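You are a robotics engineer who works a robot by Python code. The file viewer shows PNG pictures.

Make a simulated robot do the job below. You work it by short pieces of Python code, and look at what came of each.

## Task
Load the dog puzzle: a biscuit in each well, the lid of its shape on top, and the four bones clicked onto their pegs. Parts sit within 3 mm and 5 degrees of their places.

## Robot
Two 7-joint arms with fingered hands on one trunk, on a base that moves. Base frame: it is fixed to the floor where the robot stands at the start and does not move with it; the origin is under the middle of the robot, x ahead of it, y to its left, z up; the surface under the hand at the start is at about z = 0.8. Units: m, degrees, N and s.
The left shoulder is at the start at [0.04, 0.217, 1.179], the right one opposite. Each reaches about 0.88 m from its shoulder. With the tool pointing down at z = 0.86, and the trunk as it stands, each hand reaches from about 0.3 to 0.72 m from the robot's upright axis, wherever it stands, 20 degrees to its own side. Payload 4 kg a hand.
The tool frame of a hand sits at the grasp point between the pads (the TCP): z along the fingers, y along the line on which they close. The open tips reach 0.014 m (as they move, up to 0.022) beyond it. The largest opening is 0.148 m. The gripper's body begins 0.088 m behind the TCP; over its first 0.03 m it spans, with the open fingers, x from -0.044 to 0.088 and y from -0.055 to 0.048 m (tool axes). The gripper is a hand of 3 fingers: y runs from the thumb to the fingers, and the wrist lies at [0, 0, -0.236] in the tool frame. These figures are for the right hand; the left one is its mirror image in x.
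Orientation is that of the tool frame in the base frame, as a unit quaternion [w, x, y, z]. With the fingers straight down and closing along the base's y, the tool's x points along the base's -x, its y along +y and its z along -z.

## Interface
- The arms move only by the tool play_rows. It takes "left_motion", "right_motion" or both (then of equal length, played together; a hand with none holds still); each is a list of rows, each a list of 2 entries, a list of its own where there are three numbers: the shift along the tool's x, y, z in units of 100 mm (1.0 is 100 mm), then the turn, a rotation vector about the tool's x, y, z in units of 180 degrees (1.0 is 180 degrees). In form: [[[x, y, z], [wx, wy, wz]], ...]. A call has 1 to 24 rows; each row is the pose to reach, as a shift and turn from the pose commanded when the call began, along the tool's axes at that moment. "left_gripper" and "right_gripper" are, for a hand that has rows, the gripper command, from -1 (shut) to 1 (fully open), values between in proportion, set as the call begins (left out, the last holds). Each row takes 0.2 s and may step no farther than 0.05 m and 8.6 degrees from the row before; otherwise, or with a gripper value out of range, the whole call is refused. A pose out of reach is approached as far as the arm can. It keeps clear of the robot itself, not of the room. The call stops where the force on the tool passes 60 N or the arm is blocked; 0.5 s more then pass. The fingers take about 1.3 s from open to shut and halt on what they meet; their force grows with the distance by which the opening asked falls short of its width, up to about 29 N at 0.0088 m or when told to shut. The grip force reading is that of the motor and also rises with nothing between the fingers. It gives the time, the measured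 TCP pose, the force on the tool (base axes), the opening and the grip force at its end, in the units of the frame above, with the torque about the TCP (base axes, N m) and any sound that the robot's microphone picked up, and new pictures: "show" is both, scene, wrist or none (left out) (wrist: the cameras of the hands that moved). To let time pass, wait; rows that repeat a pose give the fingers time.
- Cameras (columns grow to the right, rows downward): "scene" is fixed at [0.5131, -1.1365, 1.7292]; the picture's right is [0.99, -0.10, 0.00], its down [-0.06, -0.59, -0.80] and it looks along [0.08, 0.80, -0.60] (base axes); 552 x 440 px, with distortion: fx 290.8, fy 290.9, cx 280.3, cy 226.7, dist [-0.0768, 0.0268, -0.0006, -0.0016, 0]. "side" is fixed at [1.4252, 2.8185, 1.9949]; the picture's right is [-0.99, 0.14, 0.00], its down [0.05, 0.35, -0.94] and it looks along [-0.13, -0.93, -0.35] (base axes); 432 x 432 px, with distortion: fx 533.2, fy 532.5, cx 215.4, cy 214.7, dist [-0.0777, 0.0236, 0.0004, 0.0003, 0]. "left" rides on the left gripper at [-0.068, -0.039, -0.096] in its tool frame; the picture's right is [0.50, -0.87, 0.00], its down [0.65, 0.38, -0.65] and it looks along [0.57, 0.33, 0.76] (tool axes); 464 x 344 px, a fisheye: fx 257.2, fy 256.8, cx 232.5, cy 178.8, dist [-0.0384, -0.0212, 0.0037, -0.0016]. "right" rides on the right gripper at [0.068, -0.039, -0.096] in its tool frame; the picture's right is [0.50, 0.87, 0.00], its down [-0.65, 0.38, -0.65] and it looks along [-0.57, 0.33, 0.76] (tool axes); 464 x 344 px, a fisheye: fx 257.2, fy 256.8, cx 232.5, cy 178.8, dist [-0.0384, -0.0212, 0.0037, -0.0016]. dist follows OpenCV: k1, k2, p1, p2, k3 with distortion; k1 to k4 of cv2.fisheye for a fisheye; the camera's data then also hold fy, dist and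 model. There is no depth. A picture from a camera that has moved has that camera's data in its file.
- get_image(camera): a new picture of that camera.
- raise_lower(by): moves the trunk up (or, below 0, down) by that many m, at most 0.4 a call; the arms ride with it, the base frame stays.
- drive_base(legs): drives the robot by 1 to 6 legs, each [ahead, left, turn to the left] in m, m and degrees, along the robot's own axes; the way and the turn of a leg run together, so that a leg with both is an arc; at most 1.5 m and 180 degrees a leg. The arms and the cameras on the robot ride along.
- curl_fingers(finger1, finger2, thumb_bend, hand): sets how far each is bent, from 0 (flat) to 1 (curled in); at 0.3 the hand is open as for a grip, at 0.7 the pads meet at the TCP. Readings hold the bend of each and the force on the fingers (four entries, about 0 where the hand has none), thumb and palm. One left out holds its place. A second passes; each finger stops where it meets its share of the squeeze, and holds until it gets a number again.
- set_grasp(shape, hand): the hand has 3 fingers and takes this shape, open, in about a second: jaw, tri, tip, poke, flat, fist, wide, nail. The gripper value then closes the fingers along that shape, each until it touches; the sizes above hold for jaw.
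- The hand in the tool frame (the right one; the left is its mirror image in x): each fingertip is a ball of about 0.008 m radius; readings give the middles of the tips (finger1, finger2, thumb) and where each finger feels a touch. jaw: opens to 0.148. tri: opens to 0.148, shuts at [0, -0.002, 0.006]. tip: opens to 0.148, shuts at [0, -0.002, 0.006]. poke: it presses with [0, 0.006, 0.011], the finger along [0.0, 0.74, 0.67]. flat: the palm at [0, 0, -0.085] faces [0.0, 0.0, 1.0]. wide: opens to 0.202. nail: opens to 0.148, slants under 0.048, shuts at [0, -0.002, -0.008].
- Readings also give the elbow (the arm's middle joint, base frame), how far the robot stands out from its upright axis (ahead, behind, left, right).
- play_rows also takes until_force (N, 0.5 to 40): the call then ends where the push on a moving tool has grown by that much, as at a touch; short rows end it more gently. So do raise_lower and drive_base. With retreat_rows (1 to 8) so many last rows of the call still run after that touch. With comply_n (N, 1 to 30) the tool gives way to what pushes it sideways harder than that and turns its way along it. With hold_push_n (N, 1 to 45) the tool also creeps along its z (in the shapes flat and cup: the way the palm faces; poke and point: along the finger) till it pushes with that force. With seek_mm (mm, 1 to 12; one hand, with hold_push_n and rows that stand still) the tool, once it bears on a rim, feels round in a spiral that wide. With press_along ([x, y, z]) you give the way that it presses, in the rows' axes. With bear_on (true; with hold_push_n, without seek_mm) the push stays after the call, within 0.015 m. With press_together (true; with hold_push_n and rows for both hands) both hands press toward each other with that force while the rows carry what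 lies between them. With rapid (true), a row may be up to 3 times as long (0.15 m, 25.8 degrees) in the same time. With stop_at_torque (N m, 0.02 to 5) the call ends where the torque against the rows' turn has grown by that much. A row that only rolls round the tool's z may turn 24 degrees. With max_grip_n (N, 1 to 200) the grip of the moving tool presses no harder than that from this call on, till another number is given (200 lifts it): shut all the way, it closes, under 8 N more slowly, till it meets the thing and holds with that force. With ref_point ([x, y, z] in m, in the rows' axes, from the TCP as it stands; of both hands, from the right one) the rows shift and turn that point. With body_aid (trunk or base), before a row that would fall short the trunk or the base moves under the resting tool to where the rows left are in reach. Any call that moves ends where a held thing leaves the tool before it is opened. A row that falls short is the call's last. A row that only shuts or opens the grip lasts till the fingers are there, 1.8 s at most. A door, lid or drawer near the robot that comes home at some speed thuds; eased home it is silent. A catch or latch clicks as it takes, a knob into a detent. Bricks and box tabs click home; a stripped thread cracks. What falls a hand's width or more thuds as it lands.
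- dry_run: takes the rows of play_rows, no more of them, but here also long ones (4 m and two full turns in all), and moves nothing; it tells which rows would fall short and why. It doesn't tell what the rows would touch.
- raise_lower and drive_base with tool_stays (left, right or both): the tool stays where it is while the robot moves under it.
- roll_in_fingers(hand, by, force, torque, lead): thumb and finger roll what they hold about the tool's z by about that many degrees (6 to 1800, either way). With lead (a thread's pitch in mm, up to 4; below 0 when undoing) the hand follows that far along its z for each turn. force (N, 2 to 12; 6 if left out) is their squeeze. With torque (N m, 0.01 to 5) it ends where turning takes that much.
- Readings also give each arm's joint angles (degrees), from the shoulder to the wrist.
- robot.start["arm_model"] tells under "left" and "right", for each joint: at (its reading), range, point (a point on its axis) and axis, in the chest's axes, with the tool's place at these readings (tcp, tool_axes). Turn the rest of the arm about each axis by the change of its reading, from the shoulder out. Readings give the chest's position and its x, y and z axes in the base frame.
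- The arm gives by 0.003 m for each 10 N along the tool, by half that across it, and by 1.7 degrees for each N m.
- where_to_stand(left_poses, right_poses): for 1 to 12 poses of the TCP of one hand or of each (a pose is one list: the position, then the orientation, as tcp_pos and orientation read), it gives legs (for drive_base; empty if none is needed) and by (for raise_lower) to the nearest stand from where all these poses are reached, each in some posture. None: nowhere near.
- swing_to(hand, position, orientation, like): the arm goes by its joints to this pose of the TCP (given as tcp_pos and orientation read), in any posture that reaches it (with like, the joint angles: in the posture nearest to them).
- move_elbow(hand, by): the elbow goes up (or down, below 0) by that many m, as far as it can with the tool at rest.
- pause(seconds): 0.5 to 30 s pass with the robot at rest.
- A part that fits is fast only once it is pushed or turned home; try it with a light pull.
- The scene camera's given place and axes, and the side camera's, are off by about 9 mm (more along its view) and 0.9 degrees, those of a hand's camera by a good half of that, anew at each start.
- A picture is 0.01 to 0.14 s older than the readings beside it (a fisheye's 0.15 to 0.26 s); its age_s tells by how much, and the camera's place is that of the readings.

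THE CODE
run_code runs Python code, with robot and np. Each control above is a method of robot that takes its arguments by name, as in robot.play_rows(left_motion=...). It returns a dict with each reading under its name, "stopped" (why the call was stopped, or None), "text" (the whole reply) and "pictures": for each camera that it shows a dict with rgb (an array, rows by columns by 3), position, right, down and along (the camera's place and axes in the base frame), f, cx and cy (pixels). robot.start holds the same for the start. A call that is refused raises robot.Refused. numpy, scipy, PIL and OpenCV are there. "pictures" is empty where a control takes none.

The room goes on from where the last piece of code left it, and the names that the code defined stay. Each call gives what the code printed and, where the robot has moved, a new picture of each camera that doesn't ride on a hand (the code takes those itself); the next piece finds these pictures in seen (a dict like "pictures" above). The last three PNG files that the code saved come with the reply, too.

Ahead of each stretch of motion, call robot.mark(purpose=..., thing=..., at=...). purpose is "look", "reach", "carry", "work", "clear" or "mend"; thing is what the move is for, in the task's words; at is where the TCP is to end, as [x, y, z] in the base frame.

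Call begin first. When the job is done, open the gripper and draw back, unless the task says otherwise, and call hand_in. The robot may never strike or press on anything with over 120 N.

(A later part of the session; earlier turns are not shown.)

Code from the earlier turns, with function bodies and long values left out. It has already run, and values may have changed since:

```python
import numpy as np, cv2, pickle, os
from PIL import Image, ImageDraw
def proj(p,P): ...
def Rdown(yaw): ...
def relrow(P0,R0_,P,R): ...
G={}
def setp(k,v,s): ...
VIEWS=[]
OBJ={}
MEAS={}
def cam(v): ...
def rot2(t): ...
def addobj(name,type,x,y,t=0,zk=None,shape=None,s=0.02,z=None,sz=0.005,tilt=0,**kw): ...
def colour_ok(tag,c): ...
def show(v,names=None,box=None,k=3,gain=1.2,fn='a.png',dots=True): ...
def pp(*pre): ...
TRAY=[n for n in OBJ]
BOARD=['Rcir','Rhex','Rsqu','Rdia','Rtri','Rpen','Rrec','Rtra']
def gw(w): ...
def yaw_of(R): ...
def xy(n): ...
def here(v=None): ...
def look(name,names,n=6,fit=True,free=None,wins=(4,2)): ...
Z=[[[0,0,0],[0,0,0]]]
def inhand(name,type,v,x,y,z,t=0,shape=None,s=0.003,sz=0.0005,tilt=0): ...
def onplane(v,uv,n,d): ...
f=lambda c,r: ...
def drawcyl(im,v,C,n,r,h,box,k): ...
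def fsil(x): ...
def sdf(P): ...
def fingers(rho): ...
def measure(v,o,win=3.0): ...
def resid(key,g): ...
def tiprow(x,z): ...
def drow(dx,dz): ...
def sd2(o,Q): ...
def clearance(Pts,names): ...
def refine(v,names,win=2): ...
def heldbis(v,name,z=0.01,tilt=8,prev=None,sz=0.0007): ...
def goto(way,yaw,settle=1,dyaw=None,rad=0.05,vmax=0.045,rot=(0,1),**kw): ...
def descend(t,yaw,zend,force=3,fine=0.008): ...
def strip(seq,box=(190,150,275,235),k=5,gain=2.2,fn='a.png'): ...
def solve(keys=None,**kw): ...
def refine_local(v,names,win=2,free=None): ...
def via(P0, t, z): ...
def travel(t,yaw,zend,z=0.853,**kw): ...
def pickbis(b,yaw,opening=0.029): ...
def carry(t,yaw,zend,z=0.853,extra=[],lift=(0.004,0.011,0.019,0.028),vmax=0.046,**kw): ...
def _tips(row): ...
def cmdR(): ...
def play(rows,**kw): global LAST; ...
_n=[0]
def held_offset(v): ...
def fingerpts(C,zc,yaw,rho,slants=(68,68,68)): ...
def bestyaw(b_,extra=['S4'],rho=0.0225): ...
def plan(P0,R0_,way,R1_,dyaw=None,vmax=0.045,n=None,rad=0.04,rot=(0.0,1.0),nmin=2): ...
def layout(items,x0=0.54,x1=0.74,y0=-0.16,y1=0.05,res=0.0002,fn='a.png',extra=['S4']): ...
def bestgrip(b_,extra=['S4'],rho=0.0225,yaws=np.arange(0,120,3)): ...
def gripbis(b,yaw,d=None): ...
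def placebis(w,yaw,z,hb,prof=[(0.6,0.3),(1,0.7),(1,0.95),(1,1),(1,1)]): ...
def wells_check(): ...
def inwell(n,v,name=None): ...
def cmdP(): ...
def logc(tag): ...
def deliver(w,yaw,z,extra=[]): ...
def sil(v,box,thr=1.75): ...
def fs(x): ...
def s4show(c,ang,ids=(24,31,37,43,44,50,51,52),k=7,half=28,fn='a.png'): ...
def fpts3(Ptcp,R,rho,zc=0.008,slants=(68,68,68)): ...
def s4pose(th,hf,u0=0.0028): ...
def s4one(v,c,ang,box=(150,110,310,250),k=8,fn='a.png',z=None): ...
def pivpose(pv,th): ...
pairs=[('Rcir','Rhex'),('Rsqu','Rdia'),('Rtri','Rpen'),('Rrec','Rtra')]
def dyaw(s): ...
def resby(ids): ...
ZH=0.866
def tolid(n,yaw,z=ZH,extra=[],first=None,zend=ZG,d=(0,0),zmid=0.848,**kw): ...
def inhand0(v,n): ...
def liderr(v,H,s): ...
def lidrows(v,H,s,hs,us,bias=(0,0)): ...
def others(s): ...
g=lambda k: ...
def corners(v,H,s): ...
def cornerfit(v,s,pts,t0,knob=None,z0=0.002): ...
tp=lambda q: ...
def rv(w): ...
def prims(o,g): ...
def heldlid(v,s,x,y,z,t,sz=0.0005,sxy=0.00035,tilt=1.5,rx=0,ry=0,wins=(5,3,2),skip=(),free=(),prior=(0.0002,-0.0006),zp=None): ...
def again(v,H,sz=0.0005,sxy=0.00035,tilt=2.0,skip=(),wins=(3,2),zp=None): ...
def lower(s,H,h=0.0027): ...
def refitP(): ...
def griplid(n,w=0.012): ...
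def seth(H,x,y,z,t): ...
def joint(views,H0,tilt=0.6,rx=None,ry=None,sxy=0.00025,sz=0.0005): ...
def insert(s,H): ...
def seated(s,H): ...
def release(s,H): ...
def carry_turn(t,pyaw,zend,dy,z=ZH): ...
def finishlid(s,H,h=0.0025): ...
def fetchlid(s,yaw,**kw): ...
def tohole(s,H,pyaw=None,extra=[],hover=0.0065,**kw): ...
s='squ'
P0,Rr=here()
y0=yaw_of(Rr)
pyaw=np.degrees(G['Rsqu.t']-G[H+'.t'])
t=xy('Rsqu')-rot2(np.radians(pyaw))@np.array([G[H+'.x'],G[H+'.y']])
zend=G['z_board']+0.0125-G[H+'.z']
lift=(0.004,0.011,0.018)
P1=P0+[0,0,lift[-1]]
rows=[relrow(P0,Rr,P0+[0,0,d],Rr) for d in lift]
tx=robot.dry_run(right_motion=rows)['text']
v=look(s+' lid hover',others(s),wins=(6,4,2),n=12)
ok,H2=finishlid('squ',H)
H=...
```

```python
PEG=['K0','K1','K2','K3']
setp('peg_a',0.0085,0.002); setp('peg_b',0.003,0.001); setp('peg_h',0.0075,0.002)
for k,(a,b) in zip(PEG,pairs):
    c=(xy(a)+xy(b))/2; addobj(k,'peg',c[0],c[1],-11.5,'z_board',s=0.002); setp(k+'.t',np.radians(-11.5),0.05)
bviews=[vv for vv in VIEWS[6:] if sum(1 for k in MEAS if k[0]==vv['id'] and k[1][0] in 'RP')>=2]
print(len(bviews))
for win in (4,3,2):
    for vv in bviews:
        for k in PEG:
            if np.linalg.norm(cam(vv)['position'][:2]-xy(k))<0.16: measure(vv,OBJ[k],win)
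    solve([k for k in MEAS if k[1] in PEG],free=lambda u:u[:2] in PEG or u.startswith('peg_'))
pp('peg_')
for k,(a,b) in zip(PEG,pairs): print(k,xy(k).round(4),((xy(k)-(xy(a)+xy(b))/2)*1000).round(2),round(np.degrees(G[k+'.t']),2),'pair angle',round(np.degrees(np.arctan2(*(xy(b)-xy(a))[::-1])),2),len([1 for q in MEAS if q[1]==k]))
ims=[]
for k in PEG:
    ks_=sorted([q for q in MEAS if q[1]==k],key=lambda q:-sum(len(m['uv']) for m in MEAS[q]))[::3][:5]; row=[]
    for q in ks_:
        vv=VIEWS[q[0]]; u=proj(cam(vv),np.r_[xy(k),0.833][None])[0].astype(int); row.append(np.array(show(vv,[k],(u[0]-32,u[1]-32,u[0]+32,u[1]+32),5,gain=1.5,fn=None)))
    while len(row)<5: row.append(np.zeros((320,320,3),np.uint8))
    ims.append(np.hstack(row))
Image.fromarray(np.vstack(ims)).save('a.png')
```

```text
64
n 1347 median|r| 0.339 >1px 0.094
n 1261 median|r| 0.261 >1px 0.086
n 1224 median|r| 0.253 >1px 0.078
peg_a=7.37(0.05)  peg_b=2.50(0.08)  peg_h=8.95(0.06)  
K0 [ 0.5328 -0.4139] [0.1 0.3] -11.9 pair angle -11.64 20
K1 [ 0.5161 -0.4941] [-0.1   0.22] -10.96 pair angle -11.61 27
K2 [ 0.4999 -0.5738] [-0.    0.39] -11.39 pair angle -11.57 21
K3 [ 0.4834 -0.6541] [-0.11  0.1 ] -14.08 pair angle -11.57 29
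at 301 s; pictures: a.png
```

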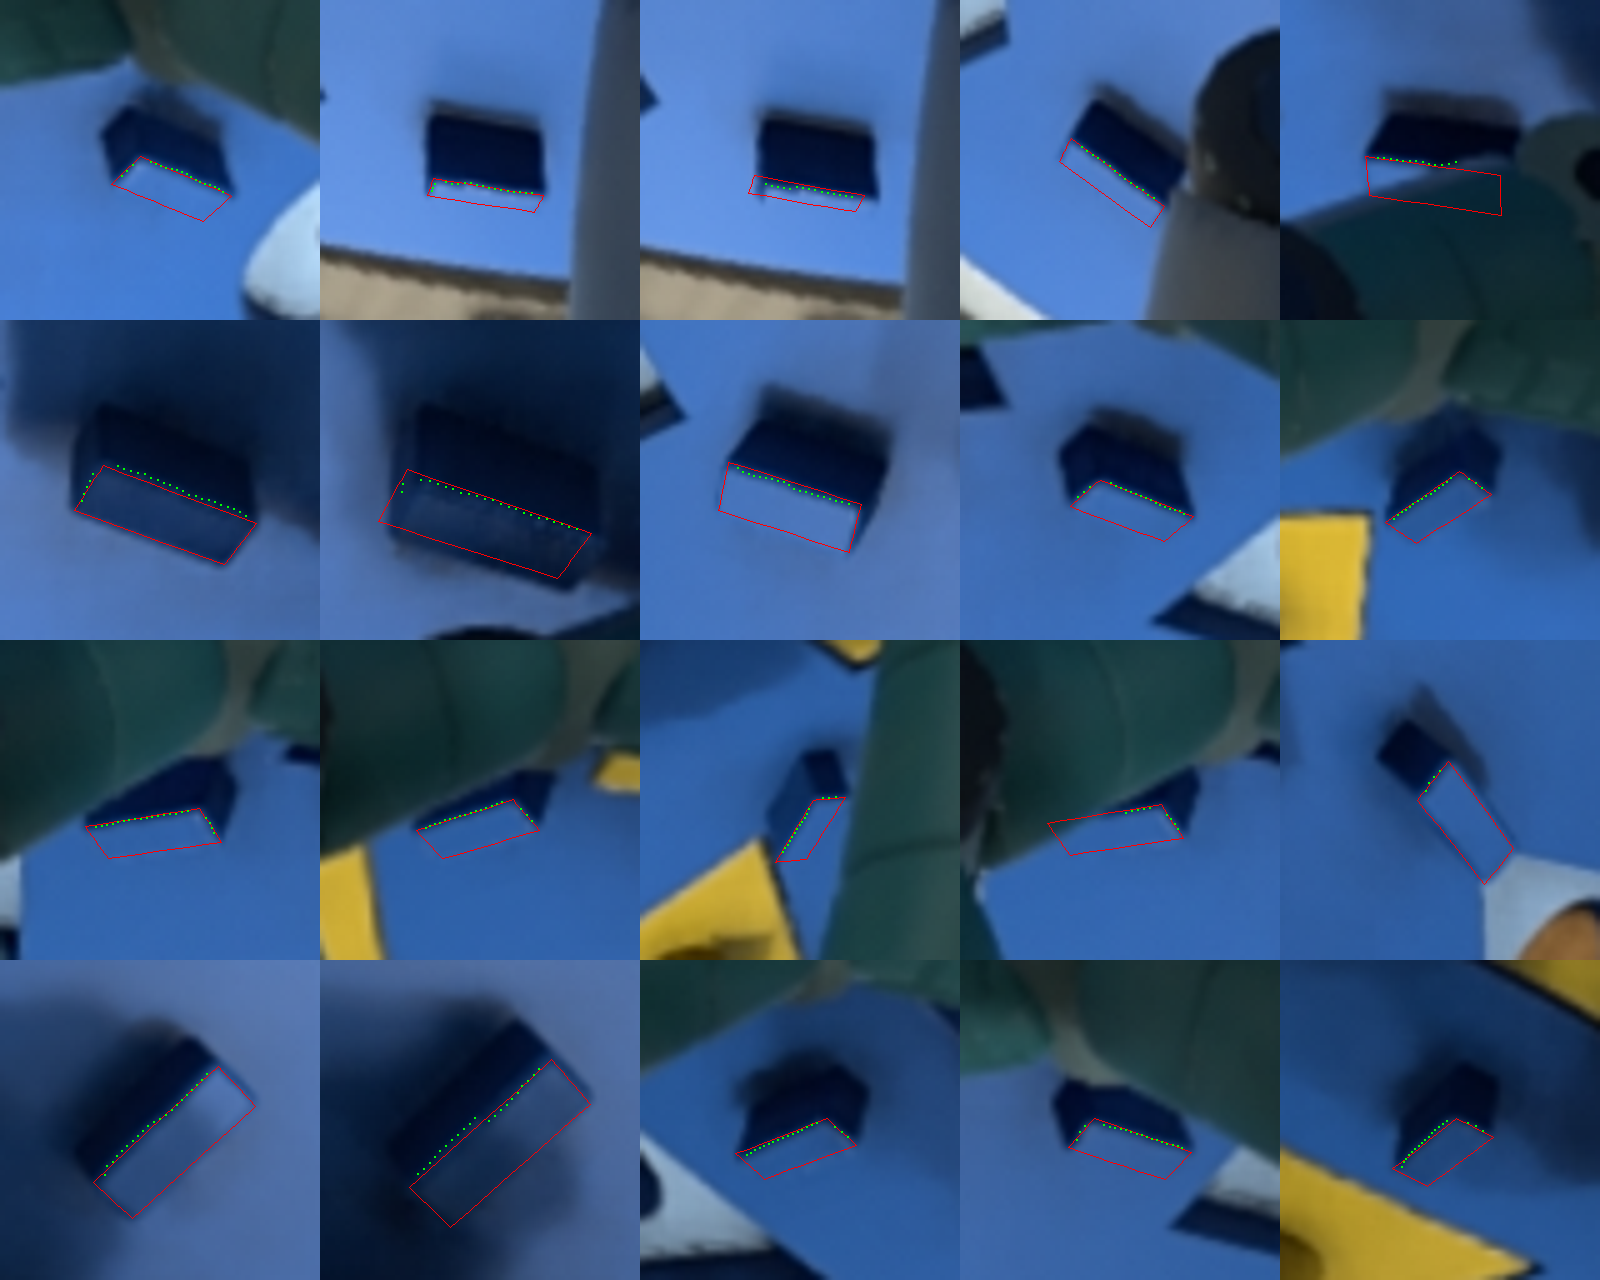

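```python
for k,(a,b) in zip(PEG,pairs):
    c=(xy(a)+xy(b))/2; setp(k+'.x',c[0],0.0001); setp(k+'.y',c[1]+0.0001,0.0001); setp(k+'.t',np.radians(-11.55),0.001)
solve([k for k in MEAS if k[1] in PEG],free=lambda u:u.startswith('peg_')); pp('peg_')
BOARD+=PEG
v=VIEWS[-1]
for n in others('hex'): measure(v,OBJ[n],2)
solve([(v['id'],n) for n in others('hex')],free=lambda u:u.startswith('v%d_'%v['id'])); liderr(v,H,'hex')
show(v,None,None,3,gain=1.3,fn='c.png')
ok,H2=finishlid('hex',H); print(ok)
```

```text
n 1224 median|r| 0.275 >1px 0.092
peg_a=7.43(0.04)  peg_b=2.47(0.04)  peg_h=9.04(0.05)  
n 330 median|r| 0.224 >1px 0.039
lid error mm [-0.56 -1.37] deg -1.22 bottom over board 5.8 tilt [-1.  -0.5]
lid error mm [-0.56 -1.37] deg -1.22 bottom over board 5.8 tilt [-1.  -0.5]
stopped None; time_s 302.5; tcp_pos [0.5859, -0.4238, 0.8395]; ft_force [0.2, -0.5, 0.5]; moment [-0.03, -0.03, 0.01]; width 0.0144; gripper_force 8.6; finger forces [4.2, 5.4, 0.0, 0.1, 5.2, 0.0]; fingertips [[0.0122, 0.0067, -0.0095], [-0.0121, 0.0057, -0.0098], [0.0, -0.0144, -0.0083]]; joint angles [68.7, 90.0, -88.8, 112.8, -122.5, 84.8, 36.3]; yaw 71.04 chest z 1.1795
   > right_touch: [[0.006, 0.0038, -0.0088], [-0.0073, 0.0029, -0.0097], [-0.0007, -0.0081, -0.0093]]
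   > right joints allow a turn about the tool's z of: [130.0, -200.0]
n 347 median|r| 0.229 >1px 0.029
low actual - commanded mm [ 0.3 -1.5  0.1] reading - commanded [ 1.2 -0.4  0.7]
n 184 median|r| 0.142 >1px 0.011
Hhex55 x=0.05 y=-0.63 z=-2.45 t=-82.61 rx=-0.74 ry=1.12 s=0.49 k=-0.19
Hhex55 x=0.08 y=-0.67 z=-2.49 t=-82.85 rx=-0.61 ry=0.82 s=0.44 k=-0.11
lid error mm [ 0.42 -0.09] deg -0.45 bottom over board 2.3 tilt [-0.7 -0.4]
lid error mm [ 0.42 -0.09] deg -0.45 bottom over board 2.3 tilt [-0.7 -0.4]
lid error mm [ 0.42 -0.09] deg -0.45 bottom over board 2.3 tilt [-0.7 -0.4]
stopped None; time_s 304.4; tcp_pos [0.5847, -0.4244, 0.8292]; ft_force [0.3, -2.1, 3.6]; moment [-0.01, -0.02, -0.01]; width 0.0154; gripper_force 9.8; finger forces [7.1, 6.8, 0.1, 0.0, 8.1, 0.0]; fingertips [[0.0118, 0.0057, -0.0104], [-0.0124, 0.0061, -0.0096], [-0.0001, -0.0144, -0.0105]]; joint angles [67.6, 89.5, -89.5, 112.2, -122.4, 82.8, 36.7]; yaw 71.61 chest z 1.1795
   > right_touch: [[0.007, 0.0033, -0.0099], [-0.0071, 0.0035, -0.0093], [-0.0007, -0.0086, -0.0086]]
   > right joints allow a turn about the tool's z of: [130.0, -210.0]
n 325 median|r| 0.206 >1px 0.015
lid top over board by the old in-hand pose -0.6
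n 122 median|r| 0.106 >1px 0.0
Hhex56 x=0.62 y=-0.69 z=-2.16 t=-83.68 rx=-0.35 ry=-0.19 s=-0.23 k=-0.15
lid error mm [0.02 1.41] deg -0.62 bottom over board -6.3 tilt [ 0.1 -0.5]
stopped None; time_s 306.6; tcp_pos [0.5842, -0.4252, 0.8294]; ft_force [0.3, 0.3, 0.0]; moment [-0.03, 0.0, -0.01]; width 0.0224; gripper_force 0.1; finger forces [0.0, 0.1, 0.0, 0.0, 0.0, 0.0]; fingertips [[0.0173, 0.0086, -0.0084], [-0.0161, 0.0093, -0.0076], [0.0001, -0.0188, -0.0092]]; joint angles [67.5, 89.5, -89.5, 112.1, -122.4, 82.7, 36.6]; yaw 71.61 chest z 1.1795
   > left_mean force: [0.04, -0.17, -0.25]
   > right_mean force: [-0.25, -0.1, 0.8]
   > right joints allow a turn about the tool's z of: [130.0, -200.0]
n 325 median|r| 0.209 >1px 0.012
Phex offset mm [0.4 0.4] deg 0.2 top over board 0.3
{'Pcir': ([0.0, 0.3], np.float64(-0.0), np.float64(-0.5)), 'Ppen': ([0.7, 0.3], np.float64(-0.1), np.float64(-0.1)), 'Ptri': ([0.4, 0.7], np.float64(-0.1), np.float64(-0.3)), 'Pdia': ([-0.1, 0.4], np.float64(-0.8), np.float64(-0.2)), 'Ptra': ([0.4, -0.4], np.float64(-0.2), np.float64(-0.6)), 'Prec': ([-0.1, 0.7], np.float64(-1.1), np.float64(-0.4)), 'Psqu': ([0.4, 0.2], np.float64(-0.3), np.float64(-0.2)), 'Phex': ([0.4, 1.0], np.float64(-0.1), np.float64(-0.2))}
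True
at 307 s; pictures: scene, side, c.png, b.png, a.png
```

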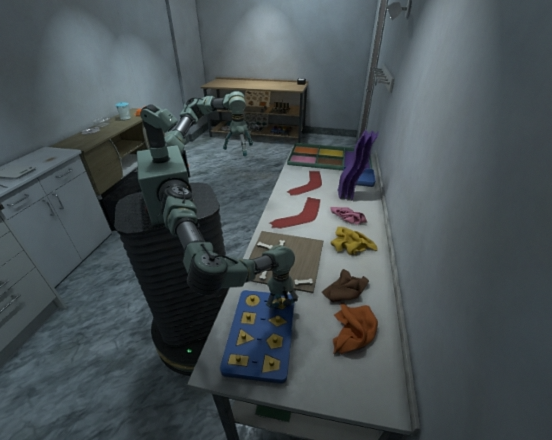

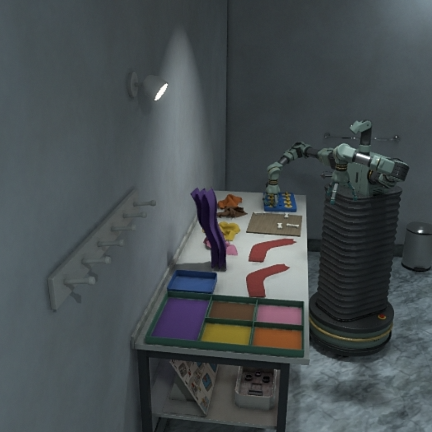

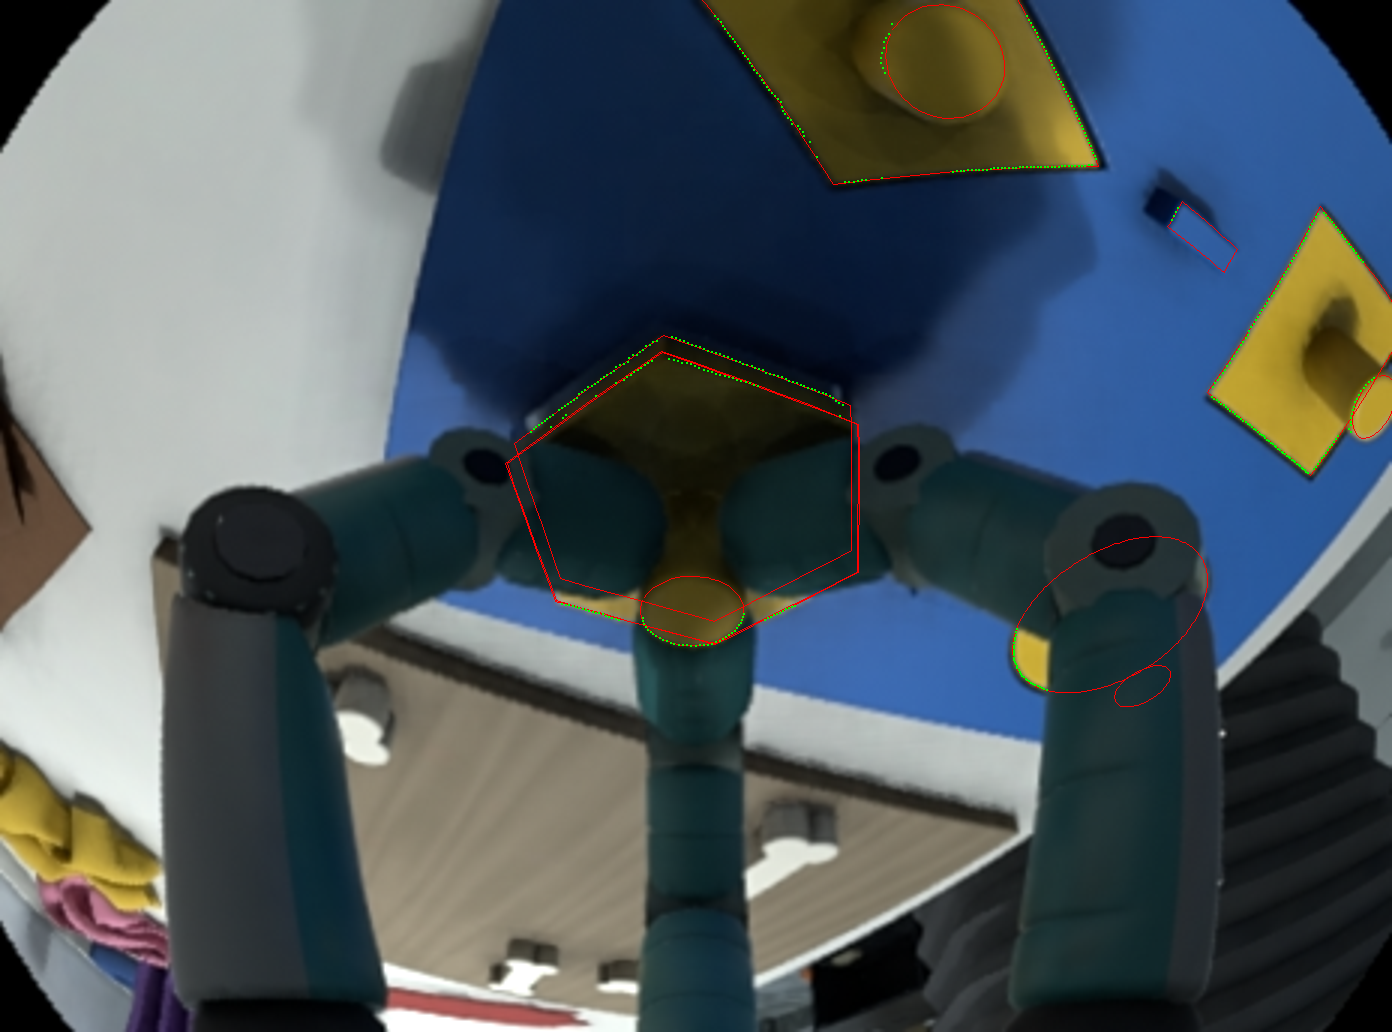

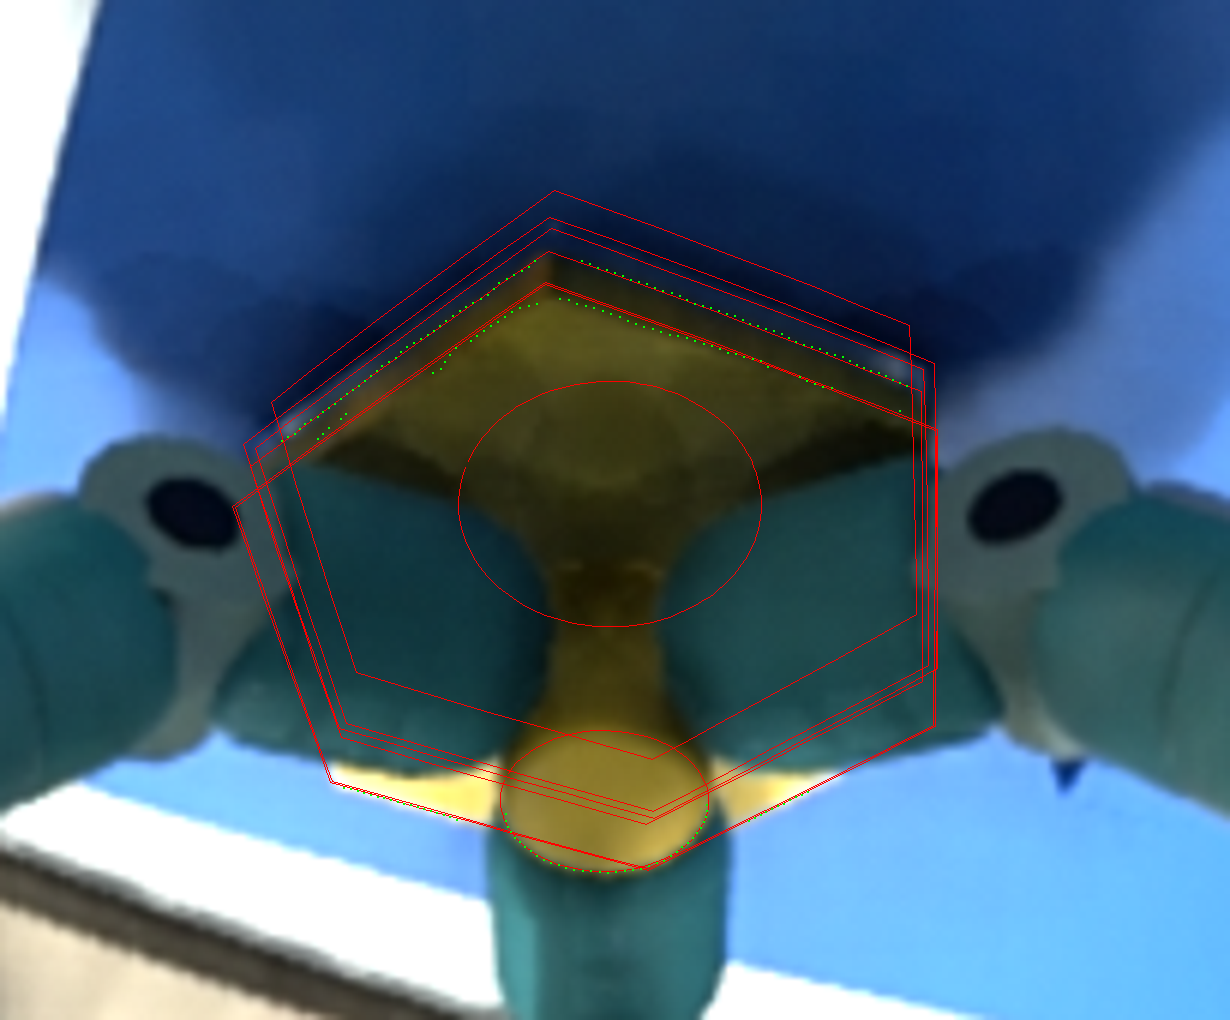

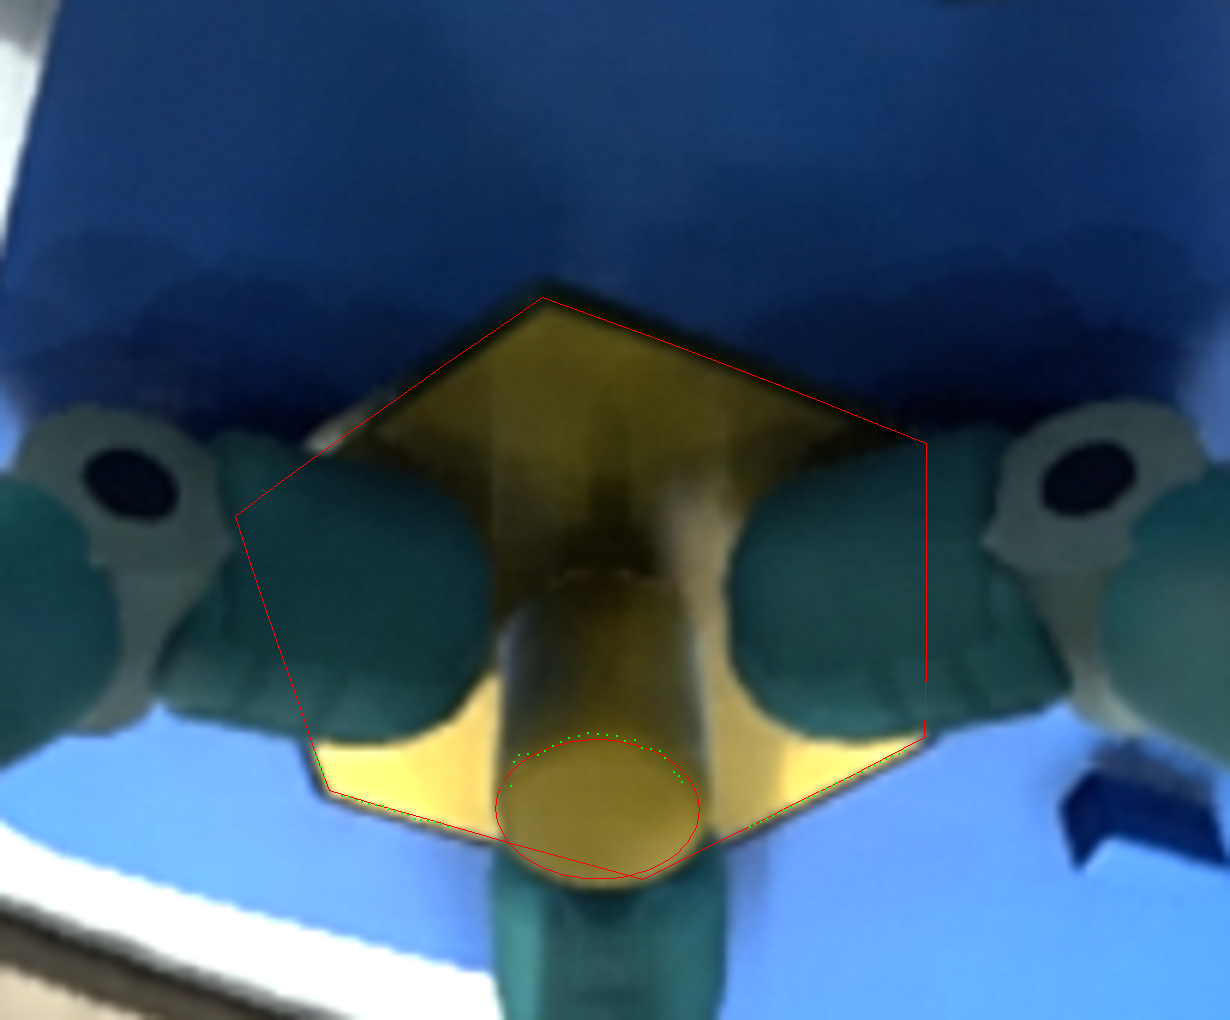

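```python
def bonegrip(n,psi,c=0.0105):
    return xy(n)+c*np.array([-np.sin(np.radians(psi)),np.cos(np.radians(psi))])
def boneyaw(n,near): return near+(np.degrees(G[n+'.t'])-near+90)%180-90
def tobone(n,near,zend=0.829,opening=0.045,z=ZH,**kw):
    psi=boneyaw(n,near); t=bonegrip(n,psi); P0,Rr=here()
    robot.mark(purpose='reach',thing='bone',at=[float(t[0]),float(t[1]),0.810])
    up=kw.pop('up',[0.005,0.014]); rows=[relrow(P0,Rr,P0+[0,0,u],Rr) for u in up]; P1=P0+[0,0,up[-1]]
    way=[[P0[0],P0[1],z]]+via(P0,t,z)+[[t[0],t[1],z-0.008],[t[0],t[1],zend]]
    for a,w_ in plan(P1,Rr,way,Rdown(psi),rad=0.02,vmax=0.048,rot=(0.1,0.92),dyaw=psi-yaw_of(Rr) if kw.pop('direct',False) else None):
        rows.append([list(map(float,np.array(a)+Rr.T@(P1-P0)/0.1)),w_])
    rows.append(rows[-1]); assert len(rows)<=24,len(rows)
    tx=robot.dry_run(right_motion=rows)['text']; assert tx.startswith('every row is in reach'),tx
    r=play(rows,right_gripper=gw(opening),**kw)
    v=look(n+' hover',TRAY+BOARD,wins=(6,4,2)); refine_local(v,TRAY); print(here()[0],xy(n),np.degrees(G[n+'.t']).round(1)); return v
# opening at the start of the lift: the nearest knuckle passes the peg with room
print(round(1000*min(np.linalg.norm(fingerpts(here()[0][:2],0.838,71.6,0.0305)[:,:2]-xy('K0'),axis=1)),1))
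v=tobone('N1',71)
show(v,TRAY,None,3,gain=1.0,fn='a.png')
```

```text
42.0
stopped None; time_s 309.0; tcp_pos [0.5229, -0.2469, 0.8286]; ft_force [0.4, -0.7, 0.1]; moment [0.0, 0.0, 0.03]; width 0.0473; gripper_force 0.1; finger forces [0.0, 0.1, 0.0, 0.0, 0.1, 0.0]; fingertips [[0.0267, 0.0161, -0.0077], [-0.0274, 0.0157, -0.0079], [0.0003, -0.0312, -0.0077]]; joint angles [66.1, 70.7, -88.3, 134.8, -139.9, 97.1, 72.3]; yaw 71.61 chest z 1.1791
   > right joints allow a turn about the tool's z of: [130.0, -260.0]
n 276 median|r| 0.151 >1px 0.0
[ 0.5233581  -0.24695869  0.83017021] [ 0.53341561 -0.25149601] -108.7
at 309 s; pictures: scene, side, a.png
```

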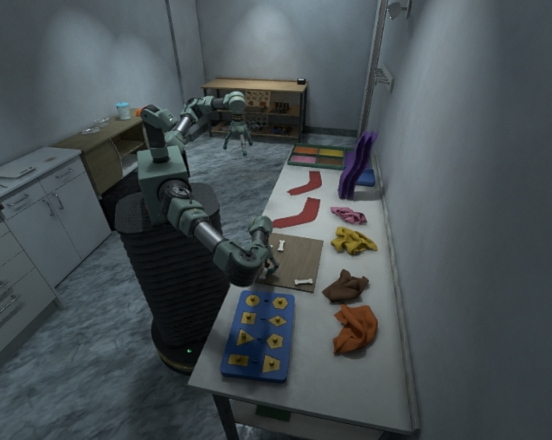

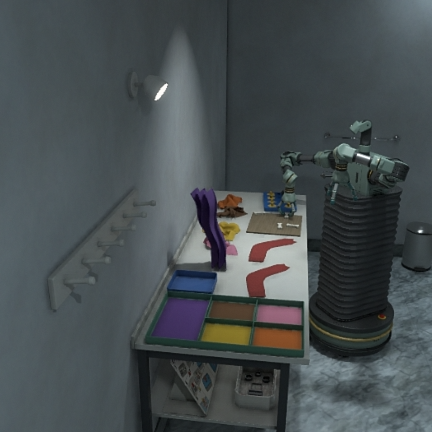

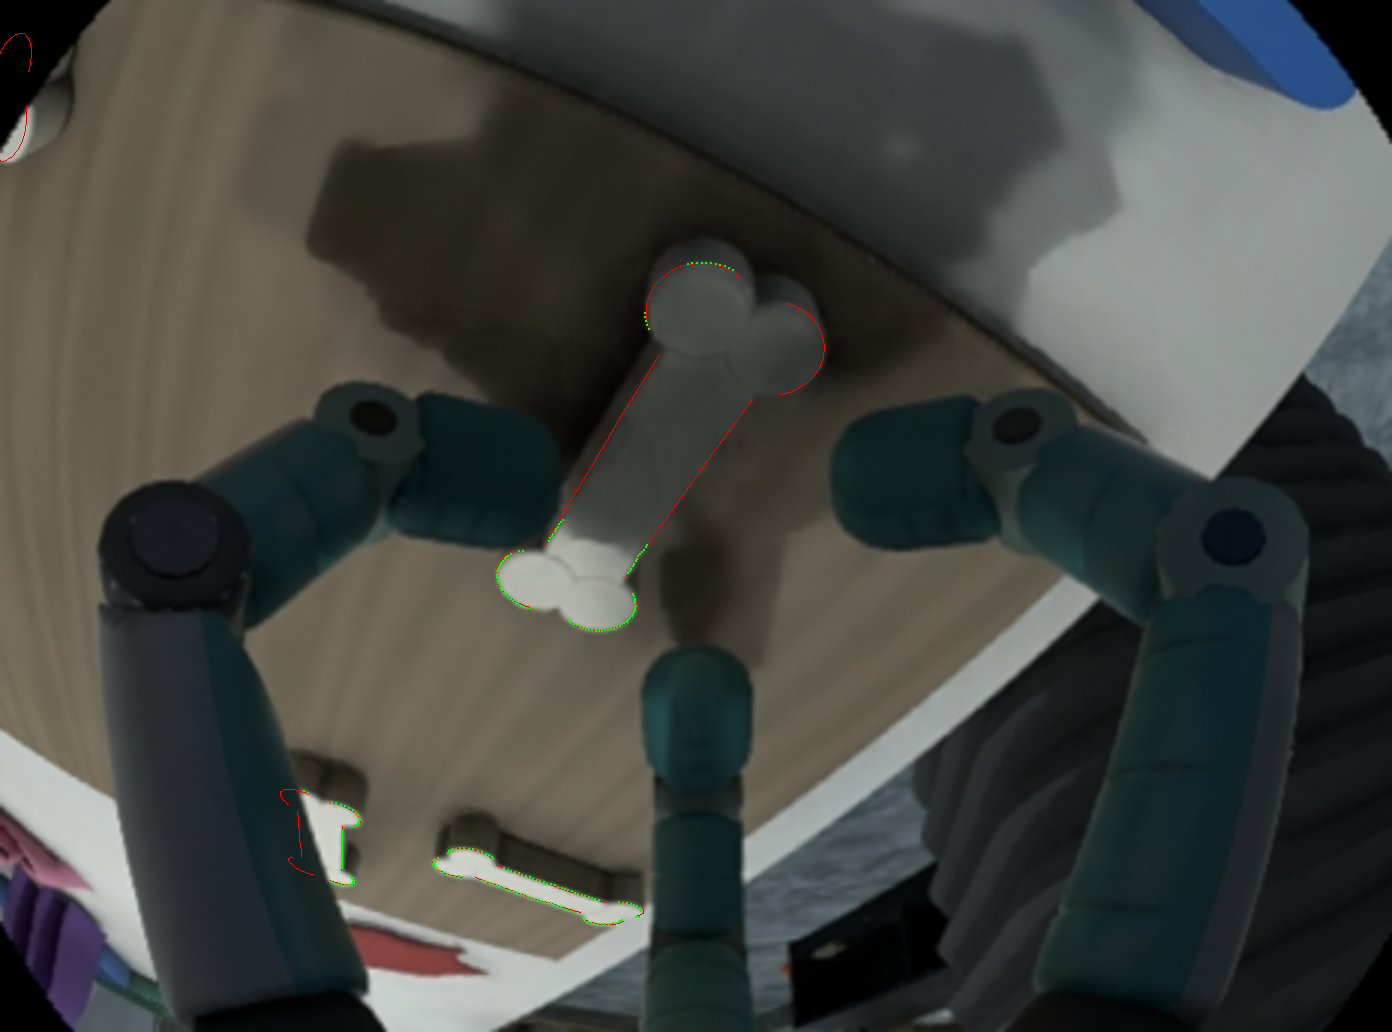

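```python
_cok0=colour_ok
def colour_ok(tag,c):
    if tag=='bone':
        r,g_,b=c.T+1e-3; return (r>0.8*b)&(b>0.8*r)&(r>38)
    return _cok0(tag,c)
n='N1'; psi=boneyaw(n,71); t=bonegrip(n,psi,0.010)
r=descend(t,psi,0.8100,force=3)
v=look(n+' low',TRAY+BOARD,wins=(6,4,2)); print(here()[0],t)
show(v,[n],(120,60,345,250),6,gain=1.6,fn='a.png')
```

```text
stopped stopped in row 7 (right hand): the force on the tool changed by as much as was asked; the commanded pose now lies on the row's line, as far along as the tool got; time_s 311.1; tcp_pos [0.525, -0.2488, 0.8102]; ft_force [0.0, -0.4, 0.3]; moment [-0.02, -0.02, -0.04]; width 0.0389; gripper_force 8.6; finger forces [0.0, 0.1, 0.0, 0.0, 0.0, 0.0]; fingertips [[0.0197, 0.0121, -0.0115], [-0.0203, 0.0109, -0.0108], [0.0004, -0.0271, -0.01]]; joint angles [63.4, 70.2, -89.0, 133.4, -142.2, 94.6, 73.4]; yaw 71.45 chest z 1.1786
   > right joints allow a turn about the tool's z of: [120.0, -260.0]
   > stopped in row 7 (right hand): the force on the tool changed by as much as was asked; the commanded pose now lies on the row's line, as far along as the tool got
n 382 median|r| 0.179 >1px 0.013
[ 0.52418437 -0.24773866  0.80895583] [ 0.52394117 -0.2482968 ]
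at 311 s; pictures: scene, side, a.png
```

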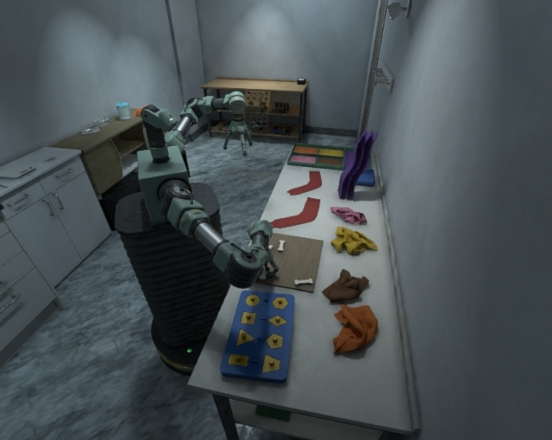

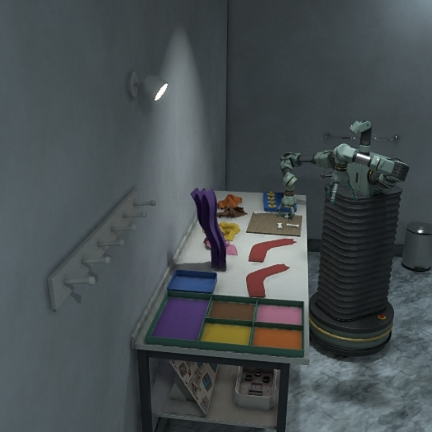

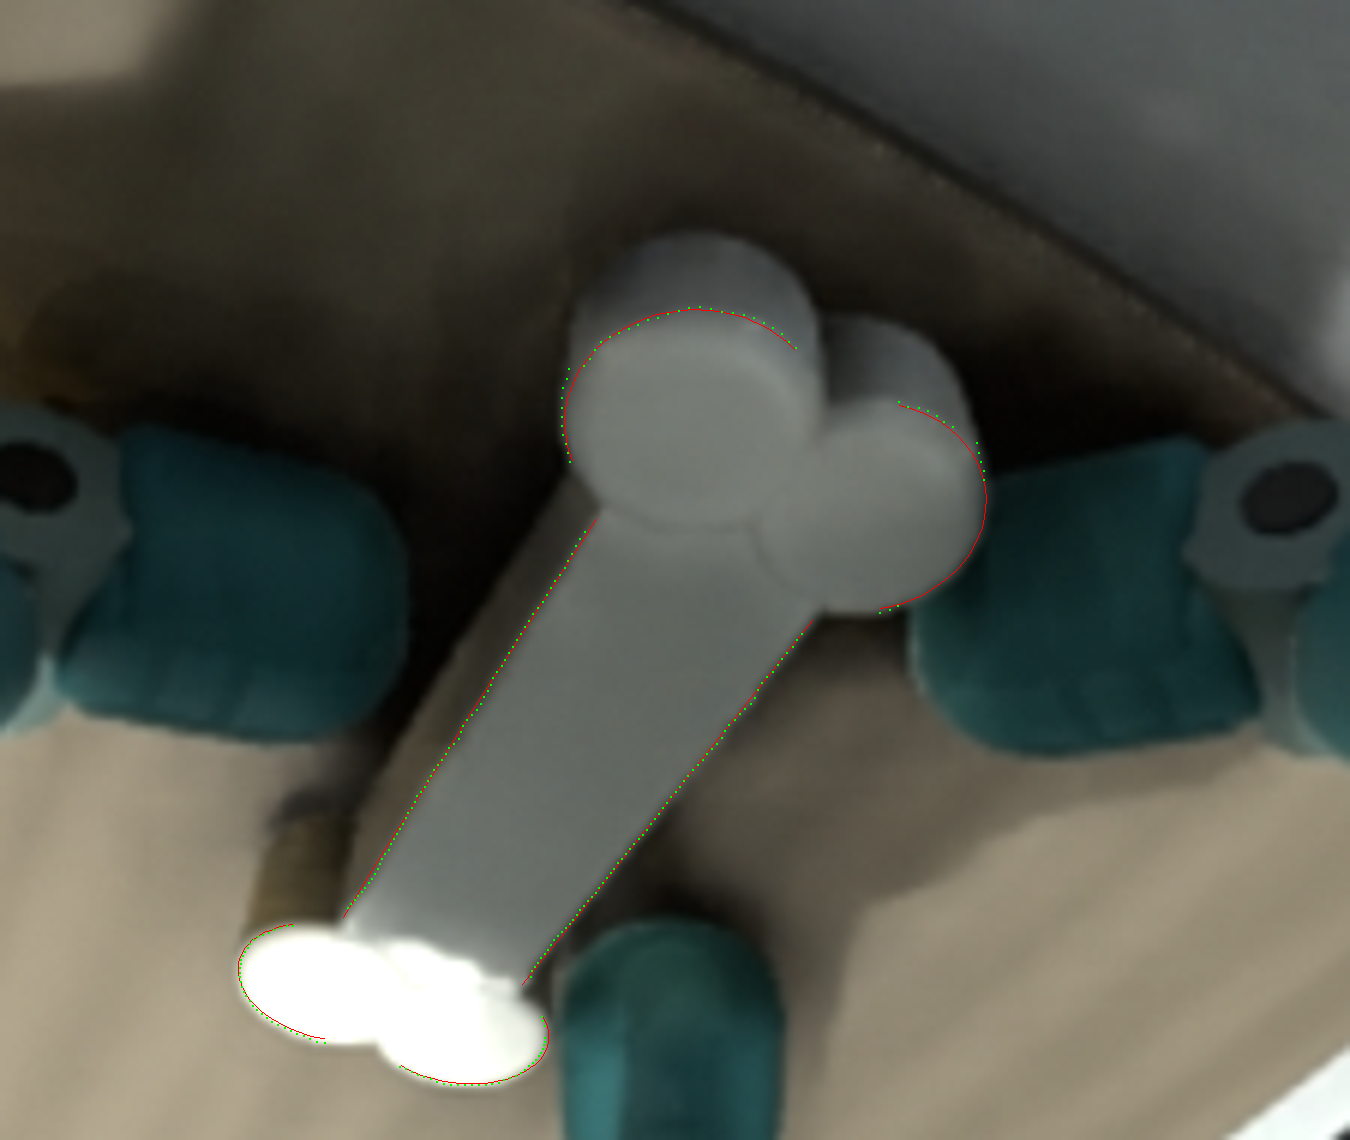

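```python
r=play(Z,right_gripper=gw(0.028)); TRAY.remove(n)
v=look(n+' grip',TRAY+BOARD,wins=(4,2)); print(here()[0])
def heldbone(v,x,y,z,t,sxy=0.002,sz=0.0007,tilt=1.5,rx=0,ry=0,wins=(6,4,2),zp=None):
    _n[0]+=1; nm='HN%d'%_n[0]; o=inhand(nm,'bone',v,x,y,z if zp is None else zp,t,s=sxy,sz=sz,tilt=tilt); o['zp']=z if zp is None else zp
    G[nm+'.z'],G[nm+'.rx'],G[nm+'.ry']=z,rx,ry
    for win in wins:
        if measure(v,o,win): solve([(v['id'],nm)],free=lambda u:u.startswith(nm+'.'),verbose=(win==wins[-1]))
    print(nm,' '.join('%s=%.2f'%(k,G[nm+'.'+k]*(1000 if k in 'xyz' else 57.296)) for k in ('x','y','z','t','rx','ry'))); return nm
q,t0=inhand0(v,n); t0=(t0+90)%180-90; print(q,t0)
H=heldbone(v,q[0],q[1]+0.001,q[2],t0)
show(v,[H],(120,60,345,250),6,gain=1.6,fn='a.png')
```

```text
stopped None; time_s 312.1; tcp_pos [0.5247, -0.2487, 0.8105]; ft_force [-0.2, -0.3, -0.3]; moment [0.01, 0.0, 0.01]; width 0.0264; gripper_force 0.1; finger forces [0.4, 0.5, 0.0, 0.0, 0.4, 0.1]; fingertips [[0.0182, 0.0116, -0.0077], [-0.0173, 0.0102, -0.0095], [0.0002, -0.0211, -0.0069]]; joint angles [63.4, 70.2, -89.0, 133.4, -142.2, 94.6, 73.4]; yaw 71.45 chest z 1.1786
   > left_mean force: [0.04, 0.18, 0.22]
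   > right_mean force: [0.04, -0.12, 0.23]
   > right_touch: [[0.0258, 0.0082, -0.0077], [-0.0267, 0.0073, -0.01], [-0.0001, -0.014, -0.0088]]
   > right joints allow a turn about the tool's z of: [120.0, -260.0]
n 124 median|r| 0.087 >1px 0.024
[ 0.52479286 -0.24811709  0.80953142]
[-0.00049969 -0.00934036  0.01447983] -0.253287189227251
n 187 median|r| 0.176 >1px 0.037
HN57 x=-0.65 y=-6.40 z=15.00 t=0.30 rx=-0.86 ry=-0.25
at 312 s; pictures: scene, side, a.png
```

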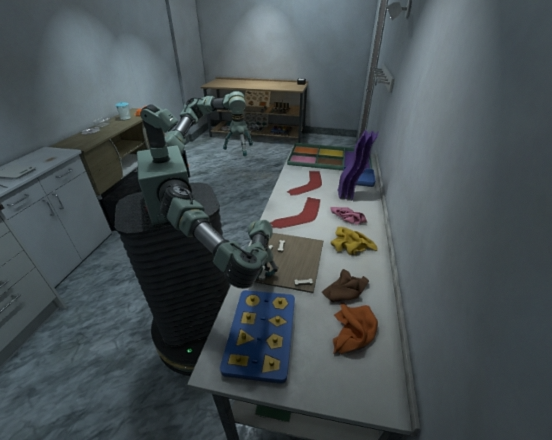

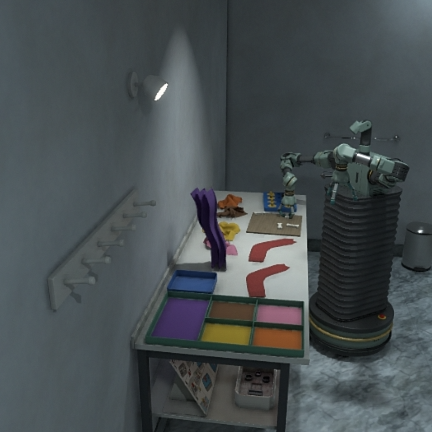

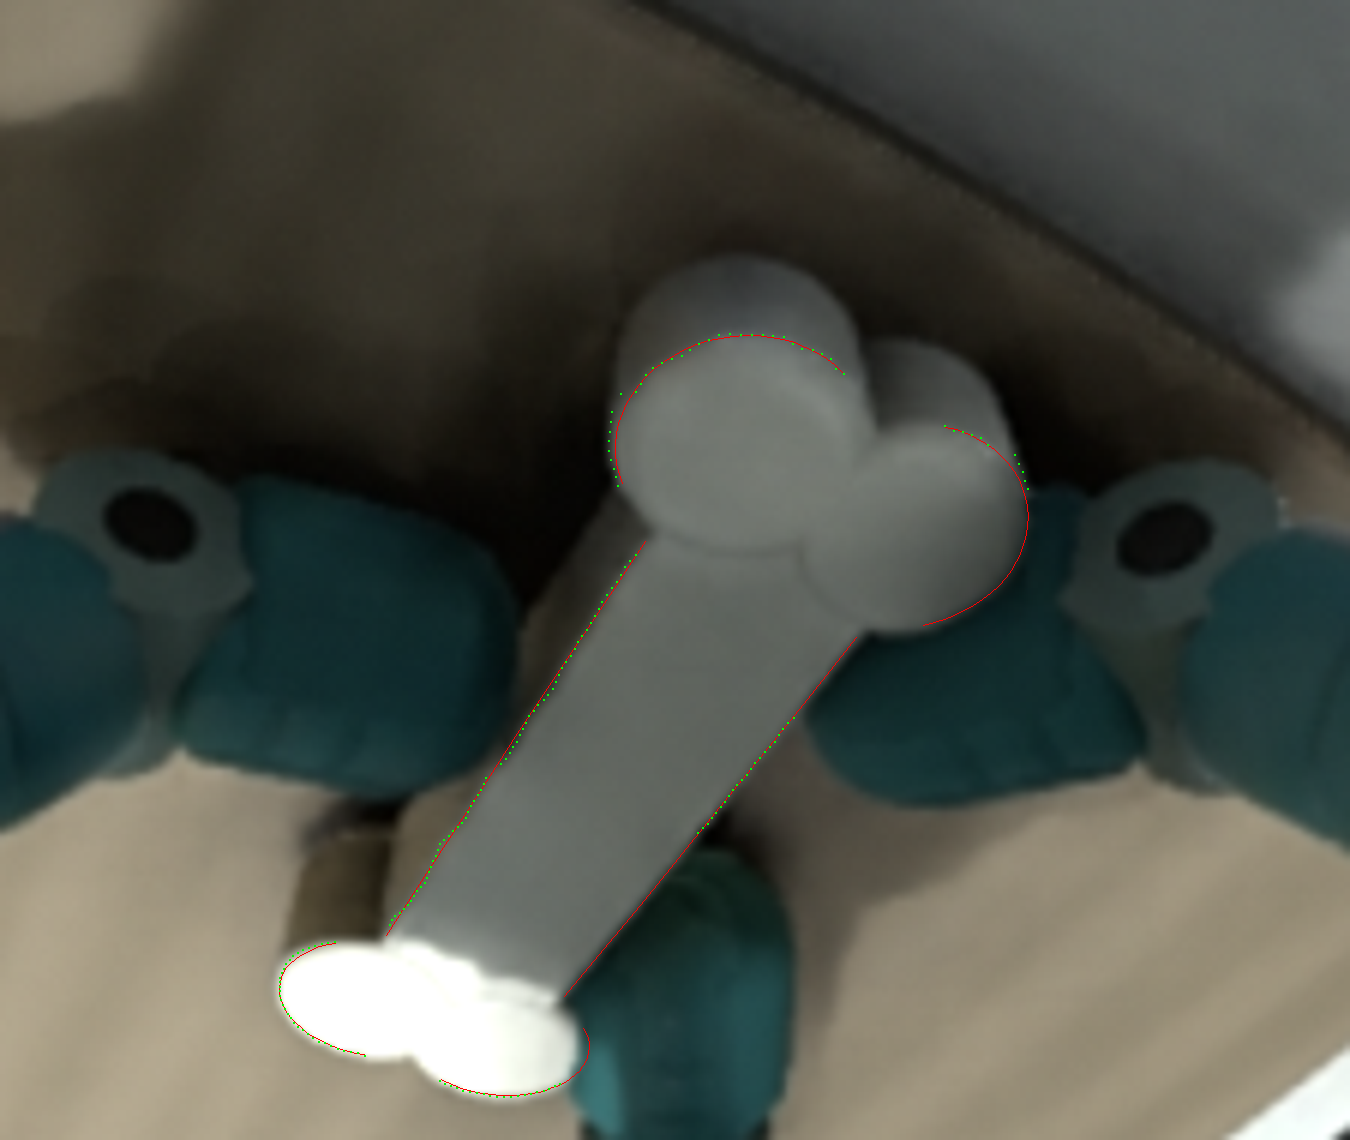

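```python
r=play(Z,right_gripper=gw(0.024))
v=look(n+' grip2',TRAY+BOARD,wins=(4,2)); print(here()[0])
H=heldbone(v,G[H+'.x'],G[H+'.y'],G[H+'.z']+0.001,0,sz=0.001)
show(v,[H],(120,60,345,250),6,gain=1.6,fn='a.png')
```

```text
stopped None; time_s 313.1; tcp_pos [0.5247, -0.2487, 0.8103]; ft_force [0.1, 0.5, -0.4]; moment [-0.02, 0.0, 0.01]; width 0.0223; gripper_force 2.3; finger forces [1.4, 1.5, 0.0, 0.0, 2.8, 0.0]; fingertips [[0.014, 0.0083, -0.0091], [-0.0136, 0.0085, -0.0103], [0.0, -0.02, -0.0096]]; joint angles [63.4, 70.2, -89.0, 133.4, -142.2, 94.6, 73.4]; yaw 71.45 chest z 1.1786
   > left_mean force: [0.03, 0.15, 0.02]
   > right_mean force: [-0.01, -0.04, 0.37]
   > right_touch: [[0.0123, 0.0029, -0.0079], [-0.0154, 0.003, -0.0094], [0.0002, -0.0137, -0.0091]]
   > right joints allow a turn about the tool's z of: [120.0, -260.0]
n 117 median|r| 0.064 >1px 0.0
[ 0.52473225 -0.24803614  0.80930346]
n 179 median|r| 0.143 >1px 0.045
HN58 x=-0.71 y=-5.66 z=16.44 t=0.16 rx=-1.16 ry=-1.18
at 313 s; pictures: scene, side, a.png
```

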